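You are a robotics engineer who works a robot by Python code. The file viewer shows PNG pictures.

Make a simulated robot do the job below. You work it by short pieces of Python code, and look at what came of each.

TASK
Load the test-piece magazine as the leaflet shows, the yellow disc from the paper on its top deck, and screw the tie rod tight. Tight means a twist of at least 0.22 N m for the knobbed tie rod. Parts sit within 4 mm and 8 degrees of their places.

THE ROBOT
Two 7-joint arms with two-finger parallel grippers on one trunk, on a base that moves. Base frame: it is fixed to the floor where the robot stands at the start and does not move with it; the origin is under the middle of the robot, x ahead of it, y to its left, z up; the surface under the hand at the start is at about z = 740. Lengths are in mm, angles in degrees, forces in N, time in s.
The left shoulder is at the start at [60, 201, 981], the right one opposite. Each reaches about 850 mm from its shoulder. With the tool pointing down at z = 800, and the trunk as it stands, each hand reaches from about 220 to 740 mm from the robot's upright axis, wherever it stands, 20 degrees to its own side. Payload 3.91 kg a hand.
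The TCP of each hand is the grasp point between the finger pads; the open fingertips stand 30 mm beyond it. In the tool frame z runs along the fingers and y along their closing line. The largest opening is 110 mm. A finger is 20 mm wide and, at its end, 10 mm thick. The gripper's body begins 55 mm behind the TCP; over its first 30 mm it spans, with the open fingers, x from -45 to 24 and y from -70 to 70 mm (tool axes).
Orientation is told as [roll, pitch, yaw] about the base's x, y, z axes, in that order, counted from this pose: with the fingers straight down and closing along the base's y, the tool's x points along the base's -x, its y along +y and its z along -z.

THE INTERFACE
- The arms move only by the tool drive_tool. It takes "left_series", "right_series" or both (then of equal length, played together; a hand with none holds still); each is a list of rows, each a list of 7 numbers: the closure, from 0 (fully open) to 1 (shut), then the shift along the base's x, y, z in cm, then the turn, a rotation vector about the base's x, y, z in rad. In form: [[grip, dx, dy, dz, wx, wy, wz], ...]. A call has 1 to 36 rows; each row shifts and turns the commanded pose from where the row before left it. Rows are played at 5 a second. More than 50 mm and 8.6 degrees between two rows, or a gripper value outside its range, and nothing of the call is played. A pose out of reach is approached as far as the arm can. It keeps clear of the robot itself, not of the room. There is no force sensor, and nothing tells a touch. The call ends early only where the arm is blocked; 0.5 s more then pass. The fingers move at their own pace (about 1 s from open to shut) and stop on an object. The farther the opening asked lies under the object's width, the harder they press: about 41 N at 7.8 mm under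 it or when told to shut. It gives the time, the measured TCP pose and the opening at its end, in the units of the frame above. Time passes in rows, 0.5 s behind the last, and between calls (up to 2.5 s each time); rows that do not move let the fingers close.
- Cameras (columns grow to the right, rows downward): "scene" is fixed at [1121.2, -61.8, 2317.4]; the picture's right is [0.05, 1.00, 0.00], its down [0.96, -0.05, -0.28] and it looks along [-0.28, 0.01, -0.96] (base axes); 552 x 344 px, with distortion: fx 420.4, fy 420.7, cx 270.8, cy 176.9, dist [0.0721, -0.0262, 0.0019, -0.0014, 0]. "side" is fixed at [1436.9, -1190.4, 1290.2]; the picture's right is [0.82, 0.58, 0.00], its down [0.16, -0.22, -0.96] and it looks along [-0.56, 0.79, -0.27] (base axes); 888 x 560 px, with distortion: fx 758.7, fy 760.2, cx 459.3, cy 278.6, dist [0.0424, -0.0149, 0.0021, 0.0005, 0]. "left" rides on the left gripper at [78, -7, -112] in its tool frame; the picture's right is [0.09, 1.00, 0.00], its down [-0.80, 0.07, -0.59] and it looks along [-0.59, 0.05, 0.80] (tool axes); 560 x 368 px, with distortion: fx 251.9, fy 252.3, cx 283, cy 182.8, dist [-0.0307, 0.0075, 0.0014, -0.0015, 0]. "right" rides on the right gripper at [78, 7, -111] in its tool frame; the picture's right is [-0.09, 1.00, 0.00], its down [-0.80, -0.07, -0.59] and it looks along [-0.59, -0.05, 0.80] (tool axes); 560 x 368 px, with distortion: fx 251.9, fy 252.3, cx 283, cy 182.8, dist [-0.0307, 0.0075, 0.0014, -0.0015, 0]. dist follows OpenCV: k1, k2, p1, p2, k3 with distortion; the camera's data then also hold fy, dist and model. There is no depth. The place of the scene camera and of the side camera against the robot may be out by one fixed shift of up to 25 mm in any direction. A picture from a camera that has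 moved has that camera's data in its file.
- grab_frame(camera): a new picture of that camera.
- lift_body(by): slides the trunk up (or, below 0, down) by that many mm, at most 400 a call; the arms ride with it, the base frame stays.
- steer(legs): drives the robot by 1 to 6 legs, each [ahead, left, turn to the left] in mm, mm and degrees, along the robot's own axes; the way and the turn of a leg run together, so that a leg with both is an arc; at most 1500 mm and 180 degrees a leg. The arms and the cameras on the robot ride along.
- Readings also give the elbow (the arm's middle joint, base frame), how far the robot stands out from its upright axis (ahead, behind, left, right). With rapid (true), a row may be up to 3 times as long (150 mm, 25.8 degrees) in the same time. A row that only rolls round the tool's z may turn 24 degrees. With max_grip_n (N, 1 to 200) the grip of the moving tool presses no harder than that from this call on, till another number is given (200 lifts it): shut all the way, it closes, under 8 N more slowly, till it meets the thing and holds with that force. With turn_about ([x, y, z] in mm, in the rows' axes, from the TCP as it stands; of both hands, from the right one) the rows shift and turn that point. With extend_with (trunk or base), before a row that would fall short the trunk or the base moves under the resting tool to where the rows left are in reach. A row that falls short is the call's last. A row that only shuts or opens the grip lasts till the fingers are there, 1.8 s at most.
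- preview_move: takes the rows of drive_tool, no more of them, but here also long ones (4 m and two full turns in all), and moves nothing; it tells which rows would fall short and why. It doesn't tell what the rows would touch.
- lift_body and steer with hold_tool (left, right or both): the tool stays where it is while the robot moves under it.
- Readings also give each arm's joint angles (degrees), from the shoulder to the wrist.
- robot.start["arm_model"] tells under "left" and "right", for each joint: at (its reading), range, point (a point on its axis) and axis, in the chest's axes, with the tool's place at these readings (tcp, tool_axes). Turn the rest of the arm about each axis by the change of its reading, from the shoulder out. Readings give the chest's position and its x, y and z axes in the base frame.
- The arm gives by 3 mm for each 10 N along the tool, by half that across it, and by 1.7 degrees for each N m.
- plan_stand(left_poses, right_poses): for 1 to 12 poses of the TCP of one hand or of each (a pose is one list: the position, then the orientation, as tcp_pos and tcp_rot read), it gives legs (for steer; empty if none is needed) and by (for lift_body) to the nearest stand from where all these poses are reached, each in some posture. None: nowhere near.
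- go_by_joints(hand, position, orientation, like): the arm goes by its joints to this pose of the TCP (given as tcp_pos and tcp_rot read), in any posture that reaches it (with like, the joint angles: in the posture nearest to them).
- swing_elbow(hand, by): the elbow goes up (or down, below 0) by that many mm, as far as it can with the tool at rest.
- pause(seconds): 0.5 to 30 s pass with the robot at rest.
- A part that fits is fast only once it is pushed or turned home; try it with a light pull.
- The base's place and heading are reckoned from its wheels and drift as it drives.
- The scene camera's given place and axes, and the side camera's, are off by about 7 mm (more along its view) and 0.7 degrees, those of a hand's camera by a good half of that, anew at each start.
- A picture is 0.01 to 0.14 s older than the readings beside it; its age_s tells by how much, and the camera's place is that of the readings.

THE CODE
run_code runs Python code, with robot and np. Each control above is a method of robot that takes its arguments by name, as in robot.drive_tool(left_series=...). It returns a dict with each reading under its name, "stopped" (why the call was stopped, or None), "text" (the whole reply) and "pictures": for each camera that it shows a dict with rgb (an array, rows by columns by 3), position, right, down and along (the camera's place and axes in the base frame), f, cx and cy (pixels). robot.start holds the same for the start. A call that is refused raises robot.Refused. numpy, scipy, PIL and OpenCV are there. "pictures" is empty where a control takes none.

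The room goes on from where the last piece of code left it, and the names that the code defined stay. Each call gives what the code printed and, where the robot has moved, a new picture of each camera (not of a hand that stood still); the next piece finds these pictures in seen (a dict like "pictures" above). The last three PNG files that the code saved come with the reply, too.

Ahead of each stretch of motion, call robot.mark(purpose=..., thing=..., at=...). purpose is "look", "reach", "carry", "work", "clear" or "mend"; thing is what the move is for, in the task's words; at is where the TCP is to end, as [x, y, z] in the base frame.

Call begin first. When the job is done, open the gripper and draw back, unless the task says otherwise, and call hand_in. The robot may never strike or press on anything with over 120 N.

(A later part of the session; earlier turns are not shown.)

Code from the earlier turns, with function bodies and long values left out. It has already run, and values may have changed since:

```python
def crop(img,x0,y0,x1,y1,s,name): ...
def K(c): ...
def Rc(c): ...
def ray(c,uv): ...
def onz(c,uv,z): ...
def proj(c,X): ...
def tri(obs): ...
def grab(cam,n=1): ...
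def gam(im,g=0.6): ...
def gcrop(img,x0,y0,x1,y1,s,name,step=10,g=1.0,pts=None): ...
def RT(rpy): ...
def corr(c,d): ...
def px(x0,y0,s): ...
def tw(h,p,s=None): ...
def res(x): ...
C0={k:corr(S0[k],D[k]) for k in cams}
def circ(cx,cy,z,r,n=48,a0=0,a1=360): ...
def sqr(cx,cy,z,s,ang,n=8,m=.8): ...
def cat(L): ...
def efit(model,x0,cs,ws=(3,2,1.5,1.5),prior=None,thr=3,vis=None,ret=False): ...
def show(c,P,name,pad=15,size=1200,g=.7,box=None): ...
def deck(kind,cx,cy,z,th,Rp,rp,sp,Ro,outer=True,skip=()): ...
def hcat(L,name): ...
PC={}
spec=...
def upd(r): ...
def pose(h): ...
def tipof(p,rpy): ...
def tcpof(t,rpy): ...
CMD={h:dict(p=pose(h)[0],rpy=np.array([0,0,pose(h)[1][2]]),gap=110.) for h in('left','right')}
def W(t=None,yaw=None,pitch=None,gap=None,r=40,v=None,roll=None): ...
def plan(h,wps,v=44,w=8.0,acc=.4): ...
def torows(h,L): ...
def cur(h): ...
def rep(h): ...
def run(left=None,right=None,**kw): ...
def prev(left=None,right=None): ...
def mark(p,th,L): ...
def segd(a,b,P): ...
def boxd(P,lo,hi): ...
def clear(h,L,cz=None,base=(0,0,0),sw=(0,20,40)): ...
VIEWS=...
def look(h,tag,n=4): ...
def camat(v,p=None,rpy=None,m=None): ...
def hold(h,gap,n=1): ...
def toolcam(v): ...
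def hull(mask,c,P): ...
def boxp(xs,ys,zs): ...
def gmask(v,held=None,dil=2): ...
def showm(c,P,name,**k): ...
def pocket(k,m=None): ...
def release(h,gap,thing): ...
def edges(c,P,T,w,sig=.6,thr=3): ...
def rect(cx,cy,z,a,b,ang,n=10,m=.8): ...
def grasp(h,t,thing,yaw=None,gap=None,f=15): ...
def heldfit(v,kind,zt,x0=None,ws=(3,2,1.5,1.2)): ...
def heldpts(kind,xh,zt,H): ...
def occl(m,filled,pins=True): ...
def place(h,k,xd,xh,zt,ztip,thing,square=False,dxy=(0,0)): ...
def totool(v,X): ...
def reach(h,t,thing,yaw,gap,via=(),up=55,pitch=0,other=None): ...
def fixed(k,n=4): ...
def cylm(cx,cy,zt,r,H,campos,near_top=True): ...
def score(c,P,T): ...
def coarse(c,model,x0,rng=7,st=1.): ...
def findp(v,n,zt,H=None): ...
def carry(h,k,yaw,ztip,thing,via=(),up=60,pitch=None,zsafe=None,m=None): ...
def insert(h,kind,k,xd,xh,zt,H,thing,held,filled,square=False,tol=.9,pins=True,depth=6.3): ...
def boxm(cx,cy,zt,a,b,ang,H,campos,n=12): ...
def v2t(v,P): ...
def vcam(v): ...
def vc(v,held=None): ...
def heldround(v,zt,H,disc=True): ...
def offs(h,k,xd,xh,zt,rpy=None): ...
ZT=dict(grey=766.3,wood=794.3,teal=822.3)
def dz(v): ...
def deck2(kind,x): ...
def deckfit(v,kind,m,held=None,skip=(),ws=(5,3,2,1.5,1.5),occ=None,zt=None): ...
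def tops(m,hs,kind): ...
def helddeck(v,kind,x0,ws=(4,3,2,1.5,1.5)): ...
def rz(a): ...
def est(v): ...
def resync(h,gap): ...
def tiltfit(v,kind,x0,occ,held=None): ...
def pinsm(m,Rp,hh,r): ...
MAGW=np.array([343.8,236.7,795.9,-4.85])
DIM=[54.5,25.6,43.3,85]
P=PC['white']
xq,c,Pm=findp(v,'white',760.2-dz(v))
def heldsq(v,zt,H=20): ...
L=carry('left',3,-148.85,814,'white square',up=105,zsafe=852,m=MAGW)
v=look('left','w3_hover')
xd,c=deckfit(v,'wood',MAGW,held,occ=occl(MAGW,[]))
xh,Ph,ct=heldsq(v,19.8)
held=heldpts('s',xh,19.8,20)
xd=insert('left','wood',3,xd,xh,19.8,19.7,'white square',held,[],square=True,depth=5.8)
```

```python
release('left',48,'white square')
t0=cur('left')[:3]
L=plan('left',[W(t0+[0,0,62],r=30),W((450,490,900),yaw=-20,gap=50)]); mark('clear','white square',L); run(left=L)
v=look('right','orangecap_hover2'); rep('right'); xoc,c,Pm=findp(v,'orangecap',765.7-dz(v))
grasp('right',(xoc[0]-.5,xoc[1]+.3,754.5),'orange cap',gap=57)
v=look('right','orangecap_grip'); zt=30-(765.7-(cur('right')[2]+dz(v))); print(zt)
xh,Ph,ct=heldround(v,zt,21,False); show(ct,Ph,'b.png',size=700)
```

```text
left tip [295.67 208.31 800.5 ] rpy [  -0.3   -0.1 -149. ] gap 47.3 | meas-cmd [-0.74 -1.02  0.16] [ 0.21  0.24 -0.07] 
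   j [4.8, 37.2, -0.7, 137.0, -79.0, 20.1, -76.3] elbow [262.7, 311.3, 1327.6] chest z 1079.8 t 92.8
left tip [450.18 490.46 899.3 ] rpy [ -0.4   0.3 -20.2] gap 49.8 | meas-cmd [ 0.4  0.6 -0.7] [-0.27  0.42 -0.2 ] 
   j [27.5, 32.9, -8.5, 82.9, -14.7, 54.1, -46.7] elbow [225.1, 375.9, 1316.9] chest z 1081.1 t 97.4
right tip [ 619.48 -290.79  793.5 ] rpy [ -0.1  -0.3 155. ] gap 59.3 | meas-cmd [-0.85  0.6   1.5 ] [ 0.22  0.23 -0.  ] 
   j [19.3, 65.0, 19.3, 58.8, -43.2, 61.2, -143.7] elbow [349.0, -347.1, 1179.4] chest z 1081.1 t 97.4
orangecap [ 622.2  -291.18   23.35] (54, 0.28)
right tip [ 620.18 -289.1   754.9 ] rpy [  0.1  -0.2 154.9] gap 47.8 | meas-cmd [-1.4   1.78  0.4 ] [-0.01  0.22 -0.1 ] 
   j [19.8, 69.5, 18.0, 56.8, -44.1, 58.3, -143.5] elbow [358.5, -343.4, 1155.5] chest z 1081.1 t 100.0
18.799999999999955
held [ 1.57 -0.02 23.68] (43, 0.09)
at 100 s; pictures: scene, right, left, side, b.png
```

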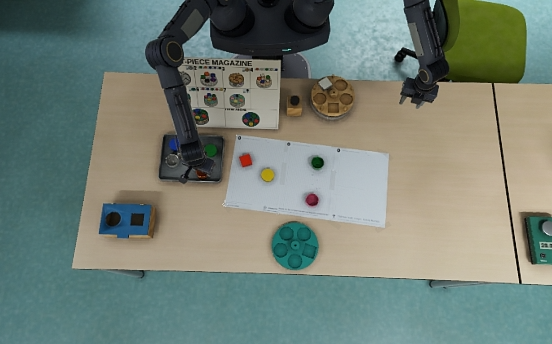

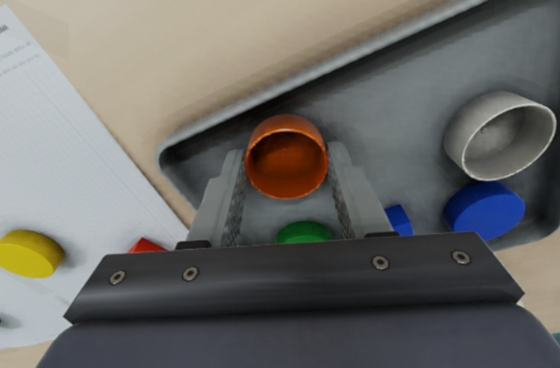

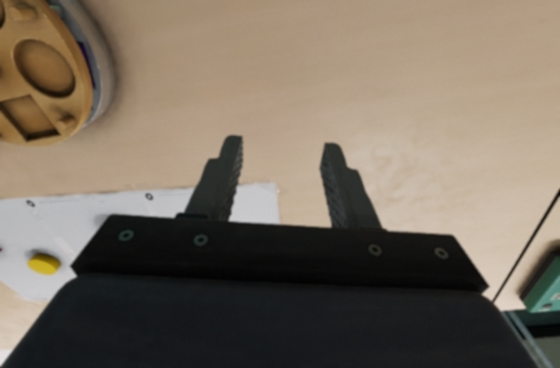

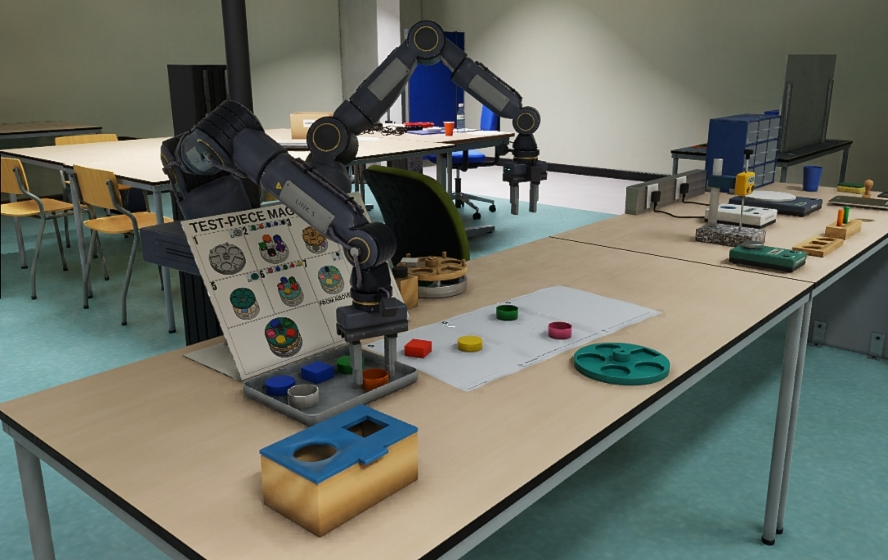

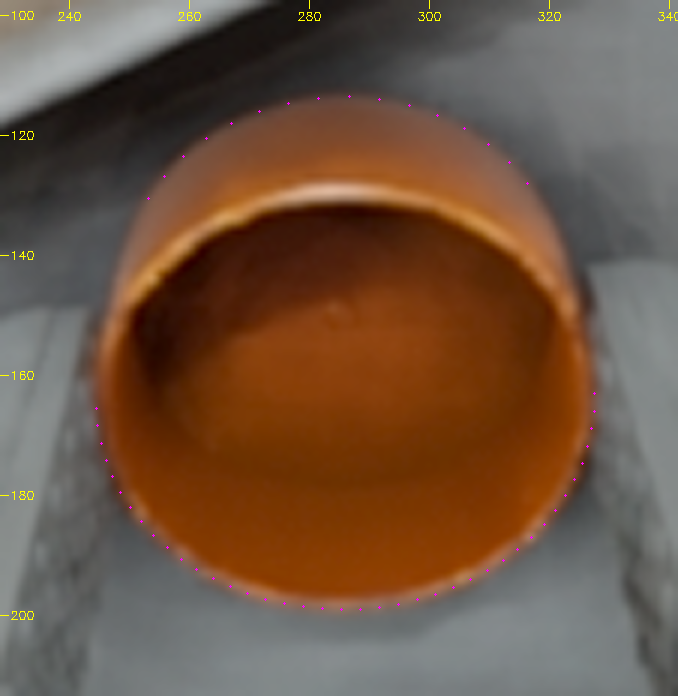

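```python
MAGR=np.array([343.2,235.6,795.9,-4.6]); FILL=[3]
def carryR(k,yaw,thing,xh,below,kind,m,up=80):
    t0=cur('right')[:3]; zt_=ZT[kind]; pk=pocket(k,m)-(RT([0,0,yaw])@np.array([xh[0],xh[1],0]))[:2]; y0=CMD['right']['rpy'][2]; zs=zt_+below+50
    wp=[W(t0+[0,0,up],r=40),W((max(t0[0],570),max(t0[1]+60,-130),max(860,zs-10)),yaw=y0+(yaw-y0)*.45,r=140),W((470,max(165,pk[1]-40),zs+12),yaw=y0+(yaw-y0)*.85,r=80),W(np.r_[pk,zs],yaw=yaw,r=20),W(np.r_[pk,zt_+below+6.5],v=22)]
    L=plan('right',wp); clear('right',L,sw=(0,25,50)); mark('carry',thing,L); return L
L=carryR(4,103.2,'orange cap',xh,zt+21-30,'wood',MAGR); run(right=L)
v=look('right','w4_hover'); xh,Ph,ct=heldround(v,zt,21,False); held=heldpts('d',xh,zt,21)
xd,c=deckfit(v,'wood',MAGR,held,occ=occl(MAGR,FILL))
showm(c,deck('wood',*xd,*DIM)[0],'a.png',size=1400); show(ct,Ph,'b.png',size=600); print(offs('right',4,xd,xh,zt)-cur('right')[:2])
```

```text
right leaflet clearance hand 54 (row 18) arm 56 (row 0); shoulder-wrist 486..575; rows 19
right tip [352.69 185.08 812.6 ] rpy [ -0.2  -0.1 103.3] gap 47.8 | meas-cmd [-2.86  0.89  0.4 ] [ 0.14 -0.17  0.1 ] 
   j [-43.6, 70.2, 10.1, 84.1, -32.3, 46.2, -28.2] elbow [291.1, -35.9, 1262.8] chest z 1081.1 t 104.8
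held [ 1.46 -0.09 23.8 ] (41, 0.13)
deck [346.44 234.58 795.73  -4.71] (107, 0.41) z expected 795.6
[ 3.1  -1.16]
at 105 s; pictures: scene, right, side, a.png, b.png
```

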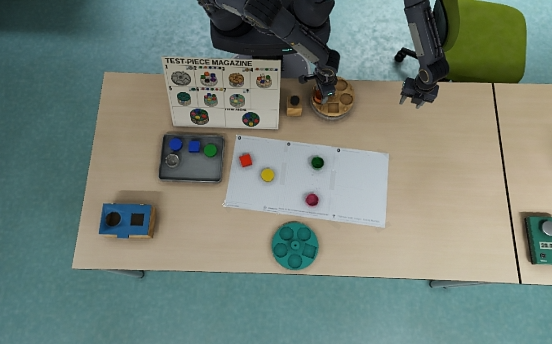

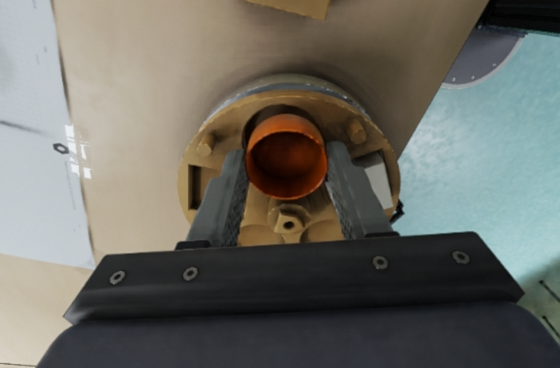

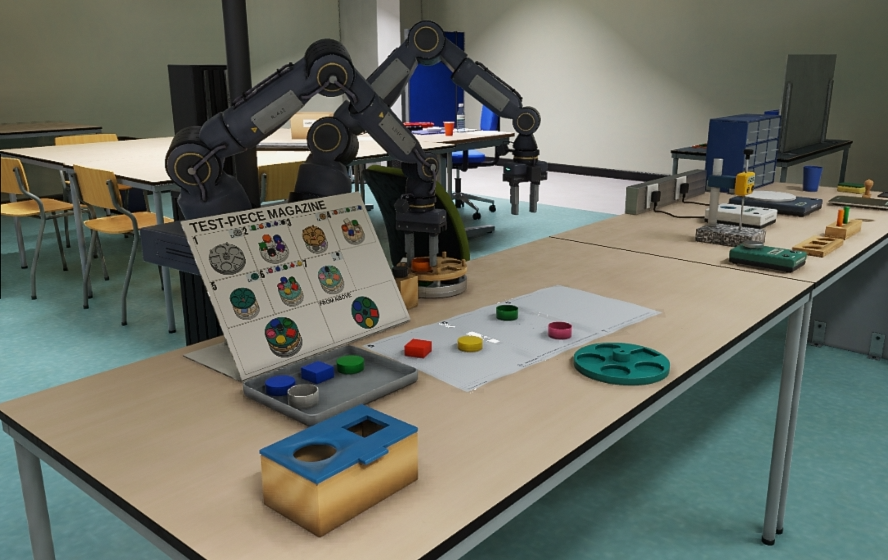

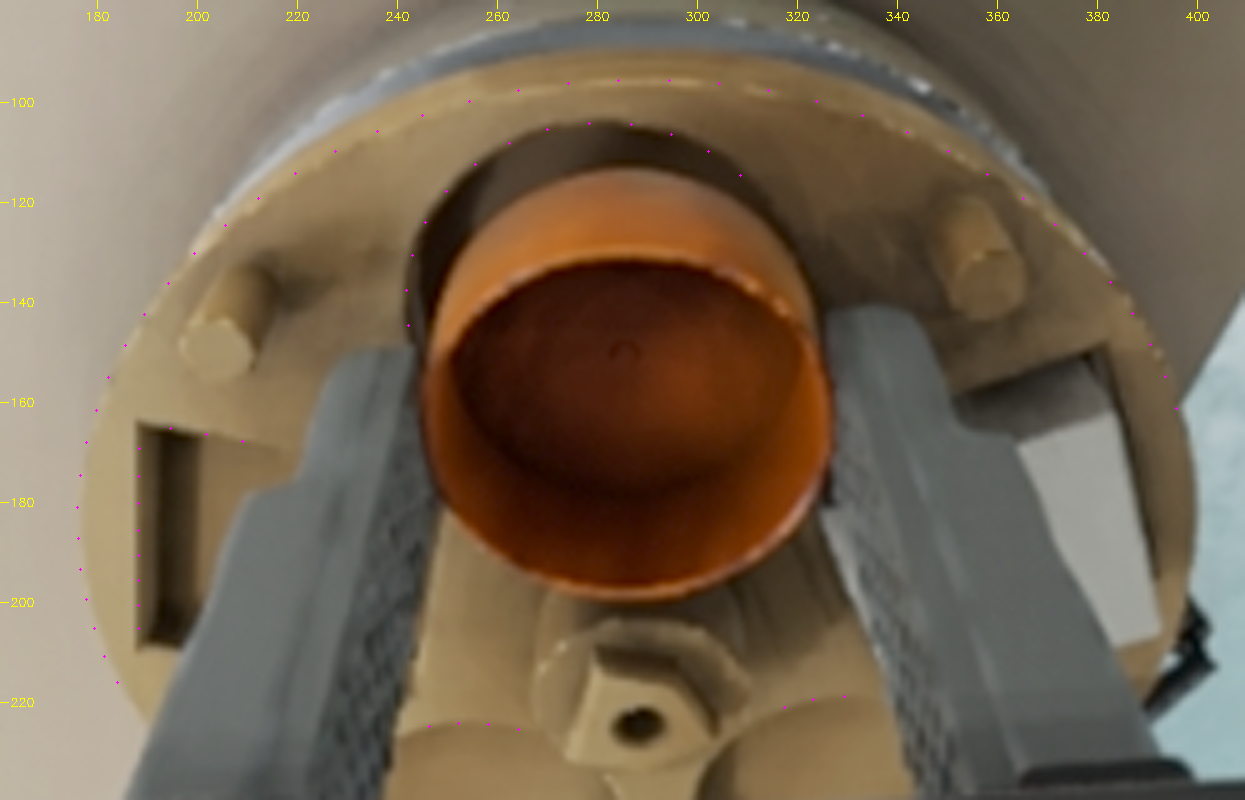

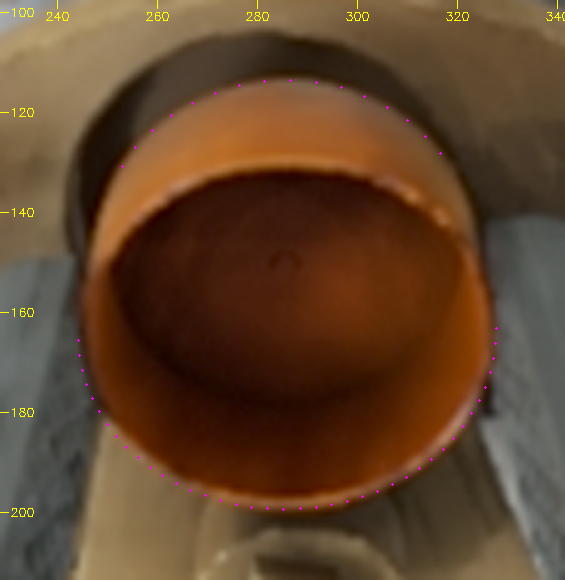

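```python
xd=insert('right','wood',4,xd,xh,zt,21,'orange cap',held,FILL,tol=1.1,depth=5.8)
xh2,_,_=heldround(VIEWS[-1],zt,21,False)
```

```text
error [ 3.1  -1.16] yaw 0.0 gap below 6.671980747853468
right tip [355.04 183.76 808.7 ] rpy [ -0.1  -0.1 103.3] gap 47.8 | meas-cmd [-3.56  0.75  0.17] [ 0.12 -0.07  0.1 ] 
   j [-43.1, 70.5, 9.9, 84.0, -32.5, 45.9, -28.6] elbow [292.5, -35.6, 1260.2] chest z 1081.1 t 105.5
deck [345.84 236.44 794.75  -4.98] (85, 0.28) z expected 795.8
error [-0.86  1.8 ] yaw 0.0 gap below 3.9757051755597104
right tip [355.39 186.18 807.9 ] rpy [ -0.2  -0.1 103.3] gap 47.8 | meas-cmd [-2.4   1.36  1.85] [ 0.14 -0.17  0.1 ] 
   j [-43.2, 70.9, 9.9, 83.5, -32.5, 46.0, -28.6] elbow [290.2, -35.1, 1257.6] chest z 1081.1 t 106.0
deck [344.7  235.8  794.1   -5.06] (93, 0.39) z expected 794.3
error [-1.21 -0.66] yaw 0.0 gap below 2.1558219041056645
right tip [354.79 184.68 800.4 ] rpy [ -0.2  -0.1 103.3] gap 47.8 | meas-cmd [-1.78  0.51  2.1 ] [ 0.14 -0.17  0.1 ] 
   j [-43.2, 71.6, 9.6, 83.9, -32.8, 44.9, -28.3] elbow [293.3, -31.5, 1255.8] chest z 1081.1 t 106.9
deck [344.86 236.96 792.99  -4.88] (60, 0.32) z expected 793.5
final error [0.33 1.2 ] bottom below rim 4.488808419164343
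held [ 2.65 -0.52 23.14] (47, 0.17)
at 107 s; pictures: scene, right, side, a.png
```

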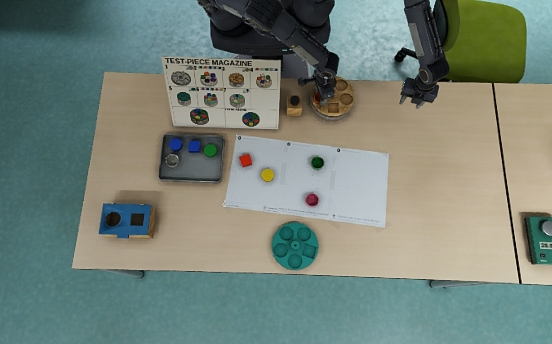

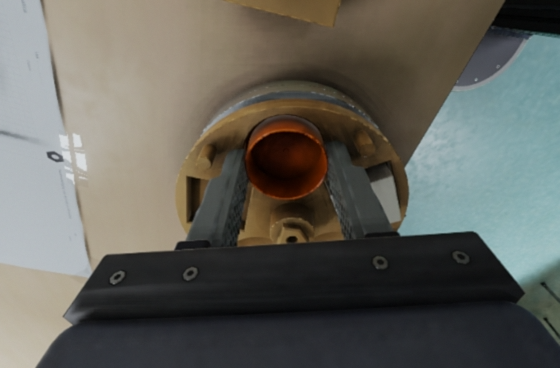

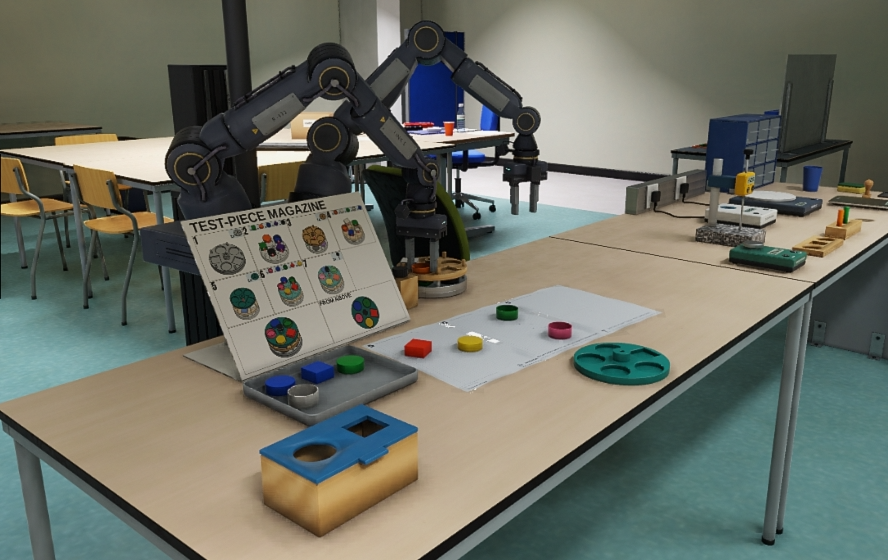

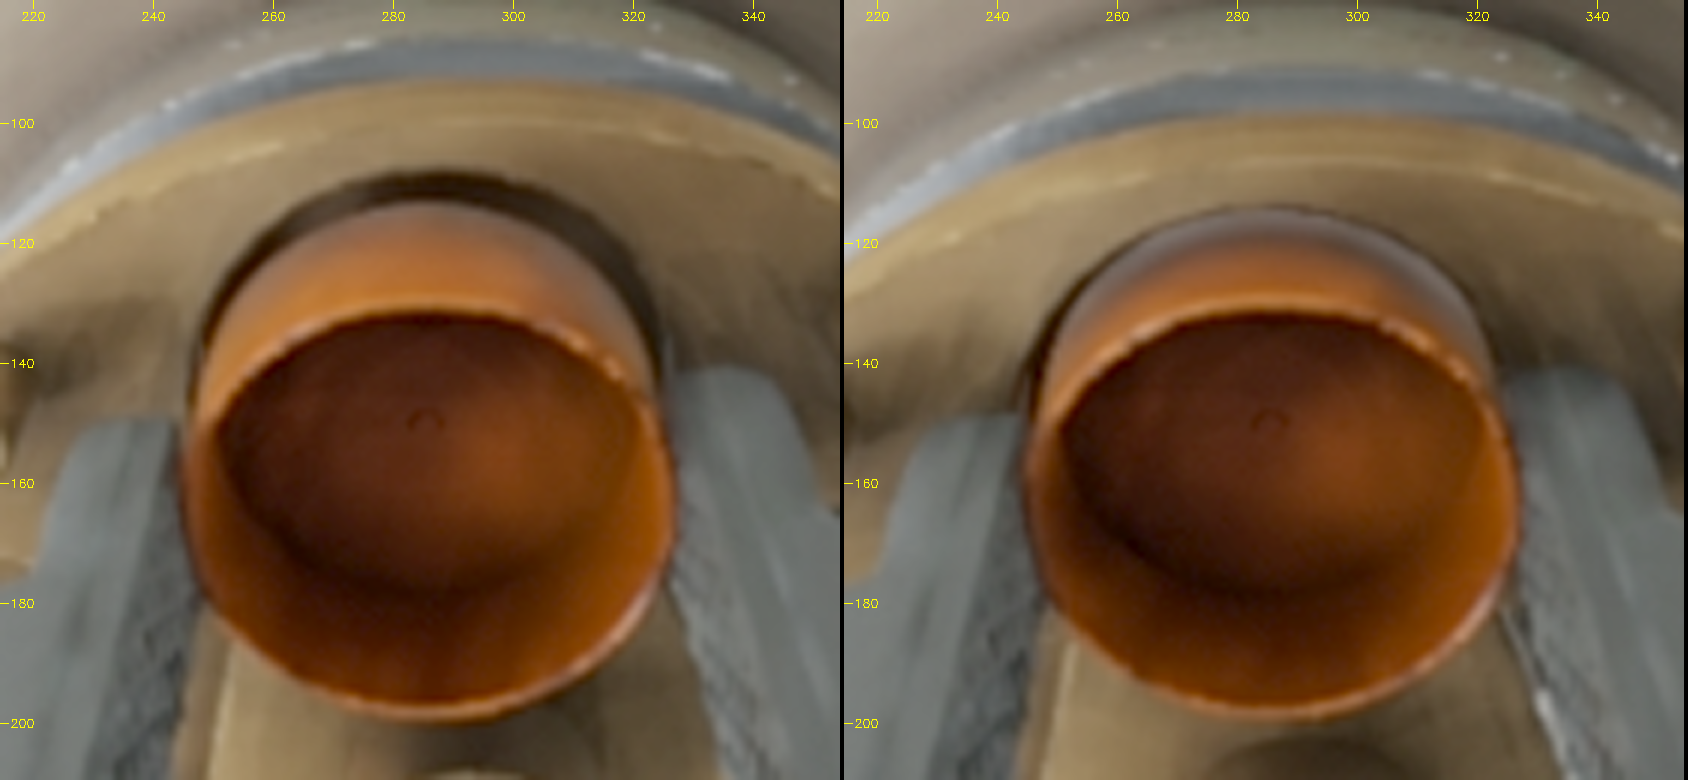

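```python
import inspect
def insert(h,kind,k,xd,xh,zt,H,thing,held,filled,square=False,tol=1.2,pins=True,depth=5.8):
    below=zt+H-30
    for it in range(4):
        rpy=CMD[h]['rpy'].copy()
        if square: a=xd[3]+72*k+xh[4]; rpy[2]=a+90*np.round((rpy[2]-a)/90)
        e=offs(h,k,xd,xh,zt,rpy)-cur(h)[:2]; print('error',e,'yaw',rpy[2]-CMD[h]['rpy'][2],'gap below',cur(h)[2]-below-xd[2])
        if np.linalg.norm(e)<tol or it==3: break
        p=cur(h)[:2]+e*(.9 if it==0 else .7); z=min(cur(h)[2],xd[2]+below+(2.5 if it==0 else 1.2))
        L=plan(h,[W((p[0],p[1],z),yaw=rpy[2],v=6)]); mark('carry',thing,L); run(**{h:L})
        v=look(h,'align'); xd,c=deckfit(v,kind,xd,held,occ=occl(xd,filled,pins),ws=(4,2,1.5,1.5))
    if np.linalg.norm(e)>1.5: print('NOT ALIGNED'); return xd
    p=cur(h)[:2]+e*.6; z=xd[2]-depth+below+.2
    L=plan(h,[W((p[0],p[1],z),yaw=rpy[2],v=5)]); mark('carry',thing,L); run(**{h:L})
    v=look(h,'in'); xd2,c=deckfit(v,kind,xd,held,occ=occl(xd,filled,pins),ws=(4,2,1.5,1.5))
    print('final error',offs(h,k,xd2,xh,zt)-cur(h)[:2],'bottom below rim',xd2[2]-(cur(h)[2]-below))
    hcat([gcrop(vv_['c']['rgb'],215,80,355,210,6,None,g=.6,step=20) for vv_ in(VIEWS[-2],v)],'a.png')
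    return xd2
def backR(n,yaw,gap,thing,ztop,up=62):
    t0=cur('right')[:3]; P=PC[n]; y0=CMD['right']['rpy'][2]; zs=t0[2]+up
    L=plan('right',[W(t0+[0,0,up],r=30),W((470,max(165,t0[1]-40),zs+5),yaw=y0+(yaw-y0)*.15,r=80),W((max(570,P[0]),max(-130,P[1]+80),860),yaw=y0+(yaw-y0)*.7,gap=gap,r=130),W((P[0],P[1],ztop+62),yaw=yaw,r=25),W((P[0],P[1],ztop+26),v=25)])
    clear('right',L,sw=(0,25,50)); mark('reach',thing,L); run(right=L)
    v=look('right',n+'_hover'); x,c,Pm=findp(v,n,ztop-dz(v)); showm(c,Pm,'a.png',pad=70,size=900); return x
release('right',55,'orange cap'); FILL.append(4)
PC['greendisc'][:2]=[536,-261]
xq=backR('greendisc',105,60,'green disc',760.5)
```

```text
right tip [353.84 183.86 797.7 ] rpy [ -0.1  -0.1 103.3] gap 54.9 | meas-cmd [-2.68 -0.29 -0.6 ] [ 0.12 -0.07  0.1 ] 
   j [-43.2, 71.8, 9.5, 83.8, -32.8, 44.9, -28.3] elbow [292.1, -28.6, 1254.7] chest z 1080.9 t 107.8
right leaflet clearance hand 54 (row 0) arm 75 (row 0); shoulder-wrist 481..533; rows 17
right tip [ 535.15 -261.3   788.9 ] rpy [  0.   -0.4 104.8] gap 59.8 | meas-cmd [-0.8 -0.5  2.4] [ 0.39  0.1  -0.2 ] 
   j [13.7, 53.5, 6.9, 84.9, -36.9, 44.6, -87.3] elbow [324.2, -331.1, 1249.0] chest z 1080.5 t 112.1
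greendisc [ 536.45 -259.69   23.86] (71, 0.07)
at 112 s; pictures: scene, right, side, a.png
```

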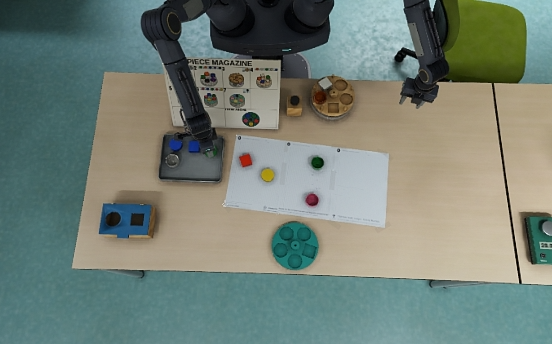

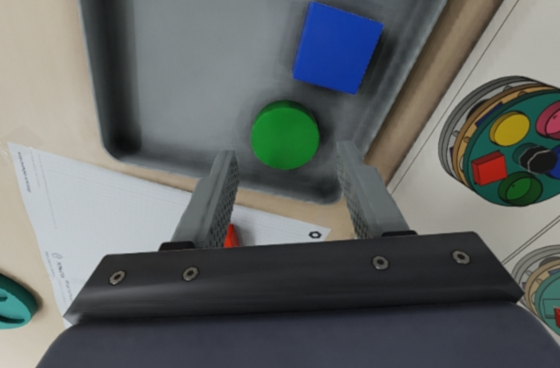

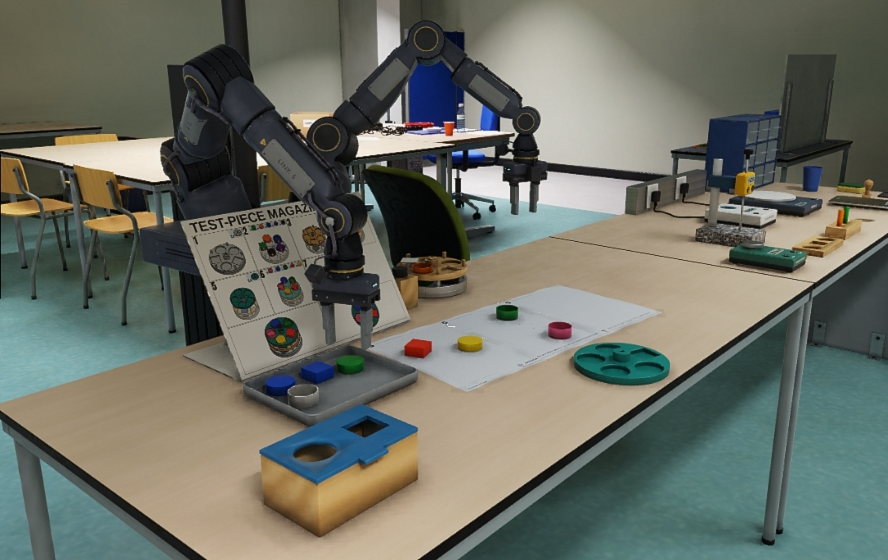

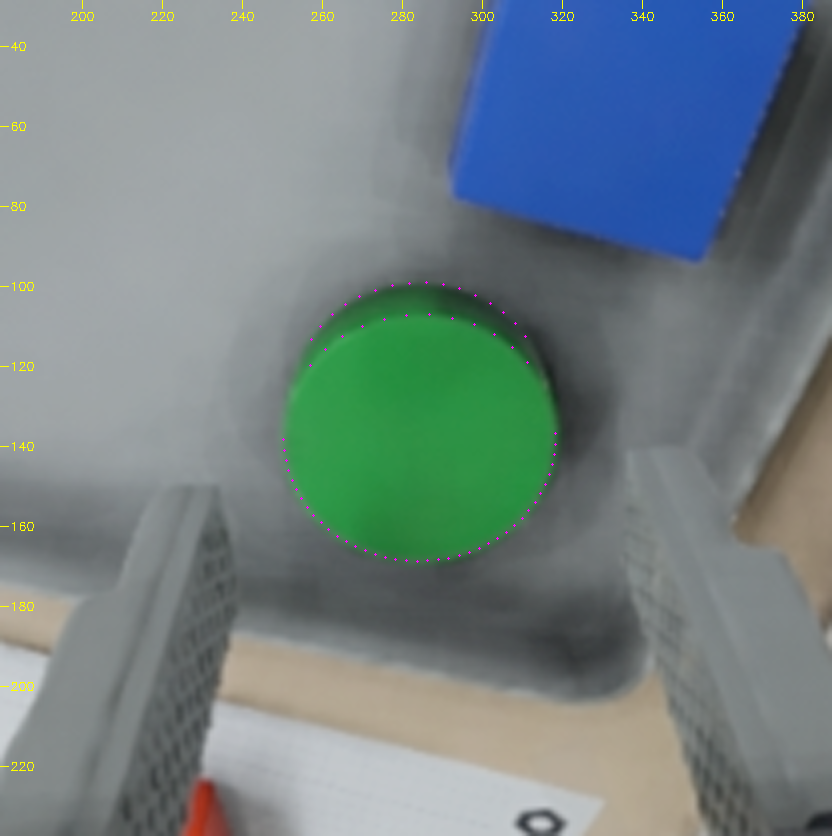

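```python
gcrop(VIEWS[-1]['c']['rgb'],430,65,560,215,7,'c.png',g=.7,step=50)
def pickR(n,xq,ztop,H,thing,gap,yaw=None,above=9.3):
    grasp('right',(xq[0],xq[1],ztop-H+above-max(0,.7*dz(VIEWS[-1]))),thing,gap=gap,yaw=yaw)
    v=look('right',n+'_grip'); zt=30-(ztop-(cur('right')[2]+dz(v))); print('zt',zt)
    xh,Ph,ct=heldsq(v,zt,H) if spec[n][0]=='s' else heldround(v,zt,H,spec[n][0]=='d')
    return zt,xh
def overR(n,k,yaw,thing,zt,xh,H,kind,m,filled):
    L=carryR(k,yaw,thing,xh,zt+H-30,kind,m); run(right=L)
    v=look('right',n+'_over'); xh,Ph,ct=heldsq(v,zt,H) if spec[n][0]=='s' else heldround(v,zt,H,spec[n][0]=='d'); held=heldpts(spec[n][0],xh,zt,H)
    xd,c=deckfit(v,kind,m,held,occ=occl(m,filled,kind!='teal'))
    showm(c,deck(kind,*xd,*DIM)[0],'a.png',size=1300); show(ct,Ph,'b.png',size=600); print(offs('right',k,xd,xh,zt)-cur('right')[:2]); return xh,held,xd
zt,xh=pickR('greendisc',xq,760.5,16,'green disc',57)
MAGR=np.array([344,235.8,795.9,-4.8])
xh,held,xd=overR('greendisc',2,139.2,'green disc',zt,xh,16,'wood',MAGR,FILL)
```

```text
right tip [ 534.07 -260.    754.9 ] rpy [  0.   -0.2 104.9] gap 48.3 | meas-cmd [-2.35 -0.41  2.47] [ 0.19  0.05 -0.1 ] 
   j [13.8, 57.8, 5.4, 84.0, -38.4, 40.9, -86.0] elbow [340.2, -327.6, 1227.7] chest z 1080.4 t 114.5
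zt 24.549999999999955
held [ 0.68  0.01 23.93] (57, 0.12)
right leaflet clearance hand 61 (row 0) arm 84 (row 0); shoulder-wrist 482..576; rows 21
right tip [300.07 272.76 814.5 ] rpy [  0.2  -0.4 139.1] gap 0.0 | meas-cmd [-1.93  0.84  1.55] [ 0.11  0.43 -0.1 ] 
   j [-49.5, 79.1, 19.7, 70.8, -37.2, 55.6, -54.7] elbow [275.0, 15.9, 1228.2] chest z 1079.9 t 119.0
held [ 5.   0.5 -0.2] (3, 0.0)
deck [344.92 236.25 795.01  -4.83] (129, 0.22) z expected 794.5
[-2.01  3.67]
at 119 s; pictures: scene, right, side, c.png, a.png, b.png
```

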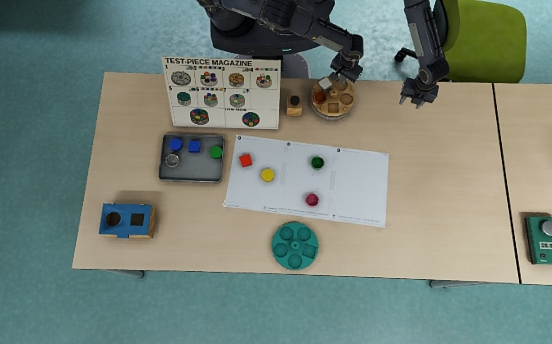

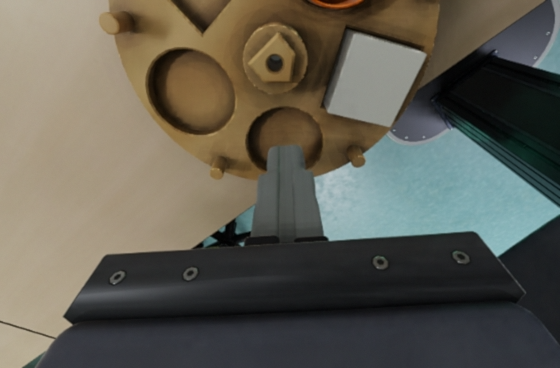

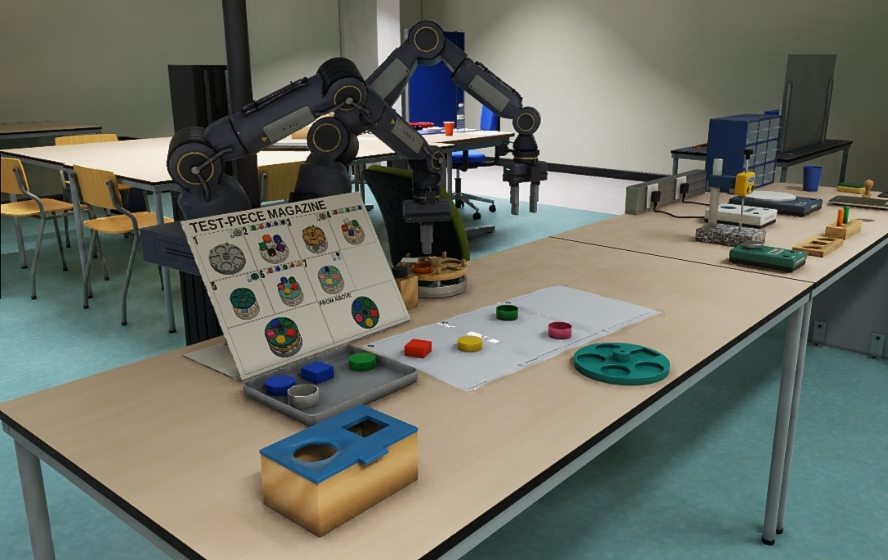

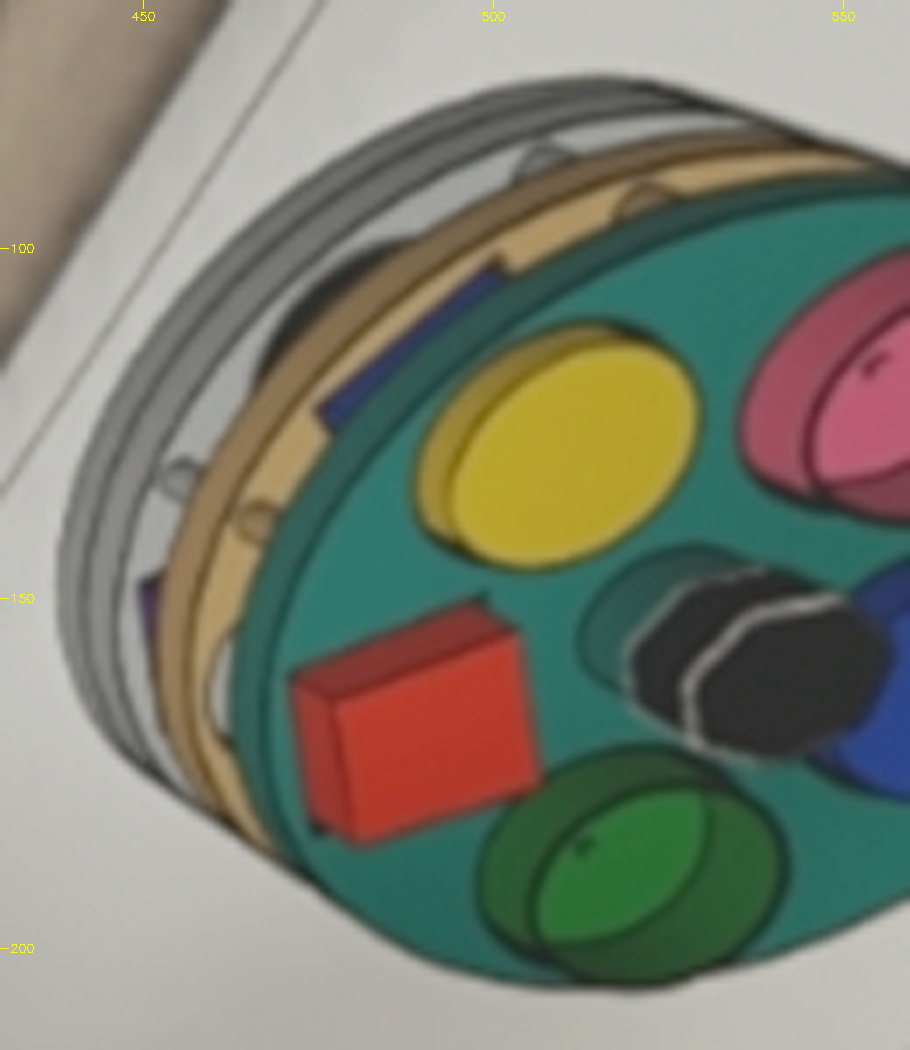

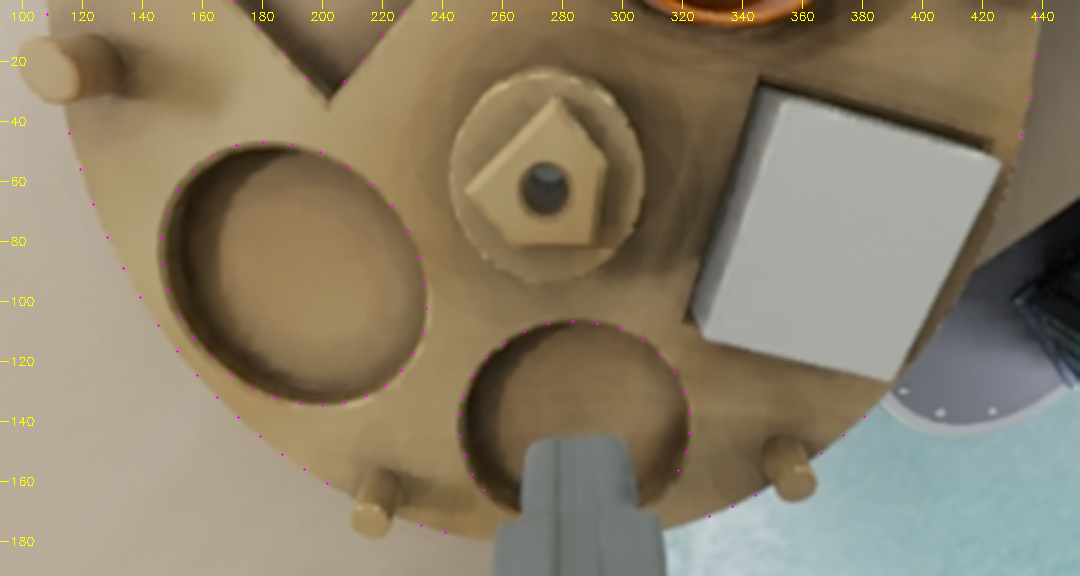

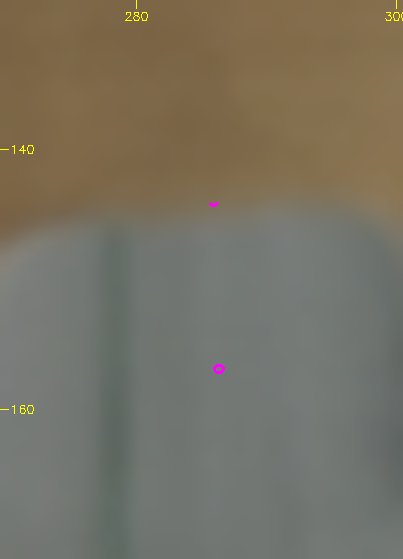

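```python
sdn=fixed('side'); scn=fixed('scene')
x0=np.r_[onz(scn,(215.5,151.5),760.5),24]; x,q=efit(lambda x:circ(*x),x0,[sdn,scn],ws=(2,1.5,1,1)); print(x,q)
show(sdn,circ(*x)[0],'a.png',pad=30,size=900); show(scn,circ(*x)[0],'b.png',pad=25,size=700)
vg=[x_ for x_ in VIEWS if x_['tag']=='greendisc_grip'][0]; gcrop(vg['c']['rgb'],200,80,370,220,6,'c.png',g=.7,step=20)
```

```text
[ 543.33 -237.49  760.46   24.39] (89, 0.15)
at 119 s; pictures: a.png, b.png, c.png
```

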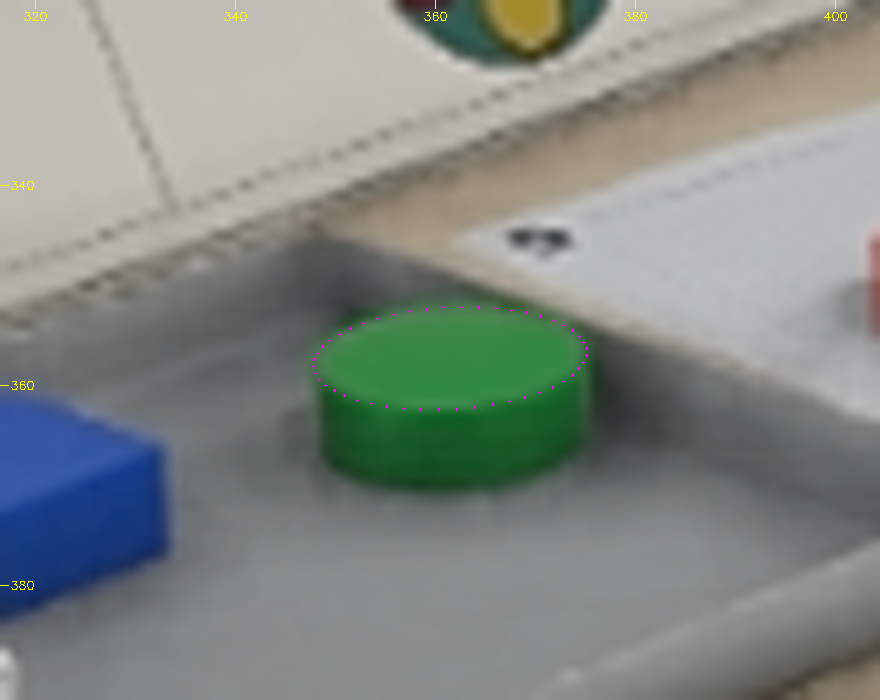

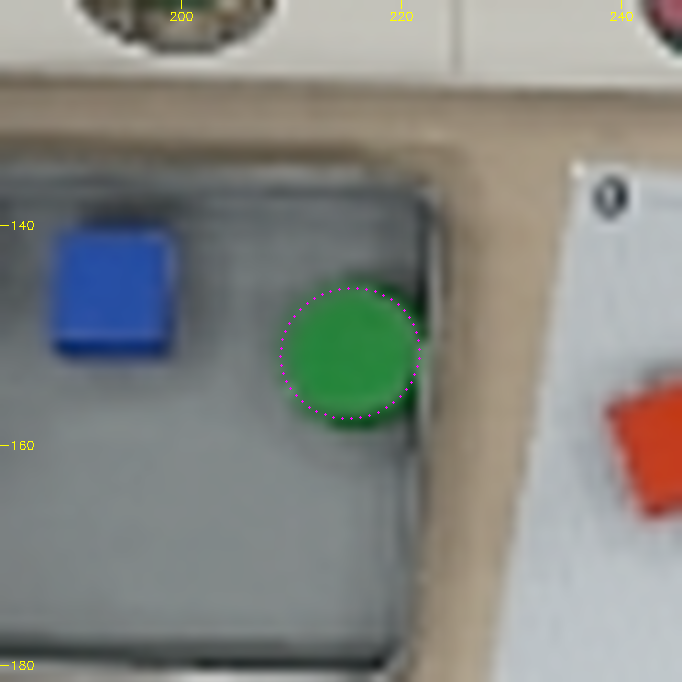

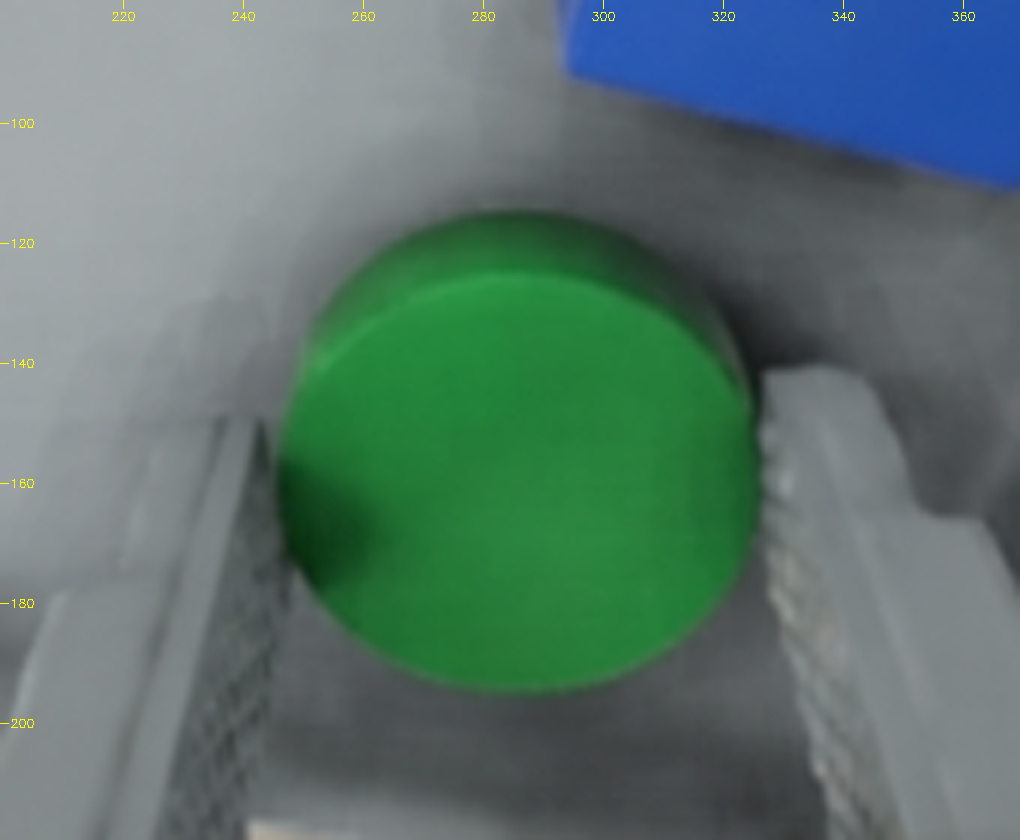

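```python
PC['greendisc'][:2]=[544.5,-238.5]
t0=cur('right')[:3]; P=PC['greendisc']
L=plan('right',[W(t0+[0,0,45],r=25),W((470,215,868),yaw=130,gap=30,r=80),W((570,-120,860),yaw=98,gap=60,r=130),W((P[0],P[1],822),yaw=87,r=25),W((P[0],P[1],786),v=25)])
clear('right',L,sw=(0,25,50)); mark('mend','green disc',L); run(right=L)
v=look('right','greendisc_hover'); xq,c,Pm=findp(v,'greendisc',760.5-dz(v)); showm(c,Pm,'a.png',pad=70,size=900)
scn=fixed('scene'); hcat([gcrop(s['rgb'],150,120,240,190,7,None) for s in(C0['scene'],scn)],'b.png')
```

```text
right leaflet clearance hand 74 (row 18) arm 92 (row 18); shoulder-wrist 488..566; rows 19
right tip [ 542.3  -240.04  788.2 ] rpy [ 0.2 -0.1 87.2] gap 59.4 | meas-cmd [-2.1 -1.6  2.2] [0.11 0.19 0.2 ] 
   j [8.6, 55.2, 3.2, 83.2, -33.2, 44.2, -69.4] elbow [334.3, -307.5, 1247.0] chest z 1080.7 t 123.3
greendisc [ 544.97 -236.48   24.16] (66, 0.13)
at 123 s; pictures: scene, right, side, a.png, b.png
```

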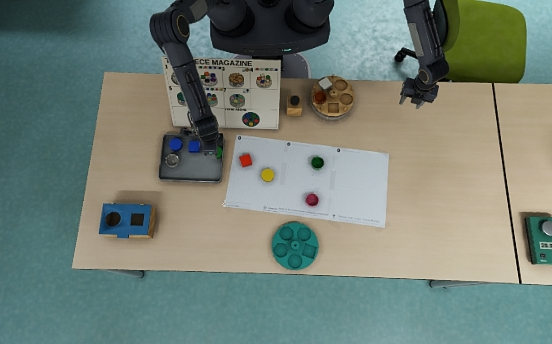

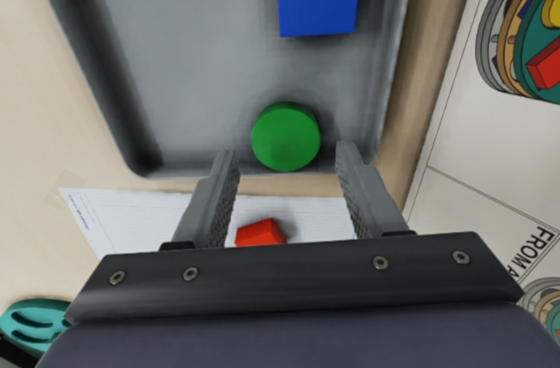

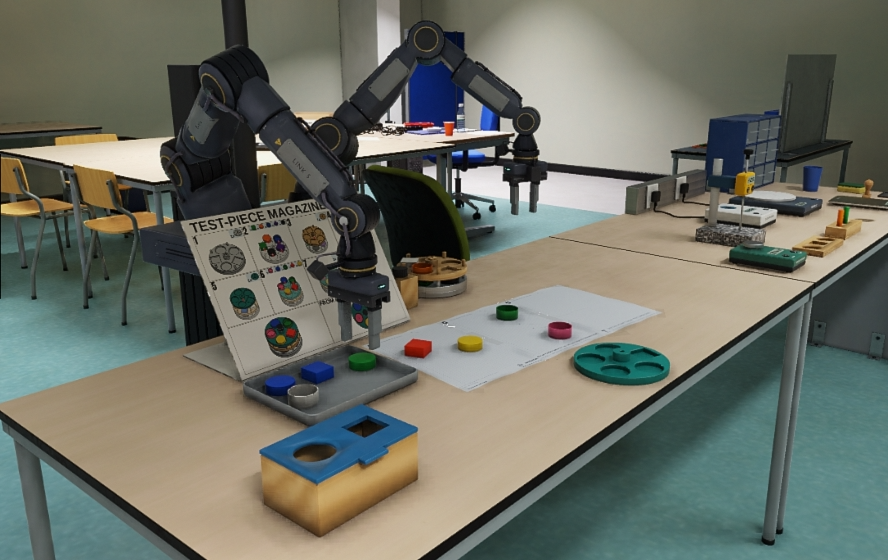

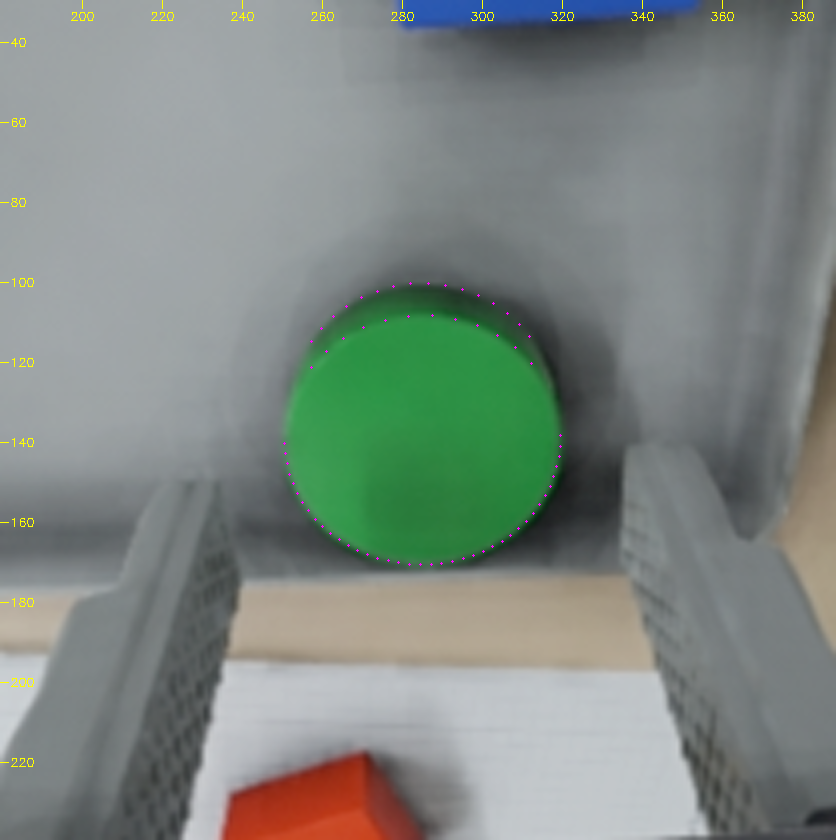

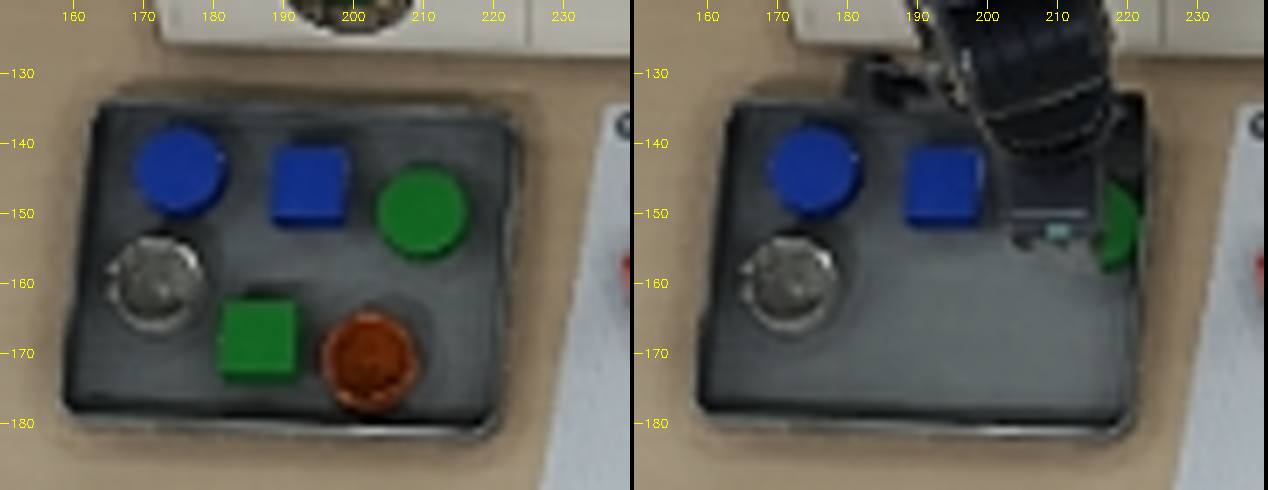

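```python
def pickR(n,xq,ztop,H,thing,gap,yaw=None,above=9,f=22,purpose='reach'):
    h='right'; L=plan(h,[W((xq[0],xq[1],ztop-H+above-max(0,dz(VIEWS[-1]))),yaw=yaw,gap=gap,v=25)]); mark(purpose,thing,L); q=L[-1].copy(); q[6]=0
    run(right=L+[q],max_grip_n=f)
    v=look('right',n+'_grip'); zt=30-(ztop-(cur('right')[2]+dz(v))); print('zt',zt)
    xh,Ph,ct=heldsq(v,zt,H) if spec[n][0]=='s' else heldround(v,zt,H,spec[n][0]=='d')
    return zt,xh
def carryR(k,yaw,thing,xh,below,kind,m,up=85):
    t0=cur('right')[:3]; zt_=ZT[kind]; pk=pocket(k,m)-(RT([0,0,yaw])@np.array([xh[0],xh[1],0]))[:2]; y0=CMD['right']['rpy'][2]; zs=zt_+below+50
    wp=[W(t0+[0,0,up],r=40,v=26),W((max(t0[0],570),max(t0[1]+60,-130),max(860,zs-10)),yaw=y0+(yaw-y0)*.45,r=140,v=40),W((470,max(165,pk[1]-40),zs+12),yaw=y0+(yaw-y0)*.85,r=80,v=40),W(np.r_[pk,zs],yaw=yaw,r=20,v=36),W(np.r_[pk,zt_+below+6],v=20)]
    L=plan('right',wp,acc=.28); clear('right',L,sw=(0,25,50)); mark('carry',thing,L); return L
zt,xh=pickR('greendisc',xq-[0,.5,0],760.5,16,'green disc',57,above=6.8,f=25,purpose='mend')
assert zt<22.8 and abs(xh[0])<3.5
xh,held,xd=overR('greendisc',2,139.2,'green disc',zt,xh,16,'wood',np.array([344.6,236,795.9,-4.8]),FILL)
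```

```text
right tip [ 541.71 -236.84  751.2 ] rpy [ 0.  -0.3 87.2] gap 48.4 | meas-cmd [-3.27 -0.02  1.55] [ 0.3  -0.02  0.2 ] 
   j [9.2, 59.5, 2.0, 82.4, -34.4, 40.2, -68.5] elbow [347.5, -301.3, 1220.7] chest z 1080.6 t 124.7
zt 21.100000000000023
held [ 0.19  0.02 23.94] (59, 0.14)
right leaflet clearance hand 72 (row 0) arm 79 (row 0); shoulder-wrist 488..575; rows 24
right tip [302.99 272.63 810.1 ] rpy [  0.1  -0.2 139.4] gap 48.2 | meas-cmd [-0.11  0.85  1.1 ] [0.05 0.22 0.2 ] 
   j [-49.5, 79.7, 19.2, 70.5, -37.3, 55.1, -55.1] elbow [277.3, 15.6, 1226.0] chest z 1081.1 t 130.0
held [ 3.41  0.46 23.86] (48, 0.17)
deck [342.93 236.06 795.33  -5.11] (104, 0.2) z expected 794.4
[-3.62  2.72]
at 130 s; pictures: scene, right, side, a.png, b.png
```

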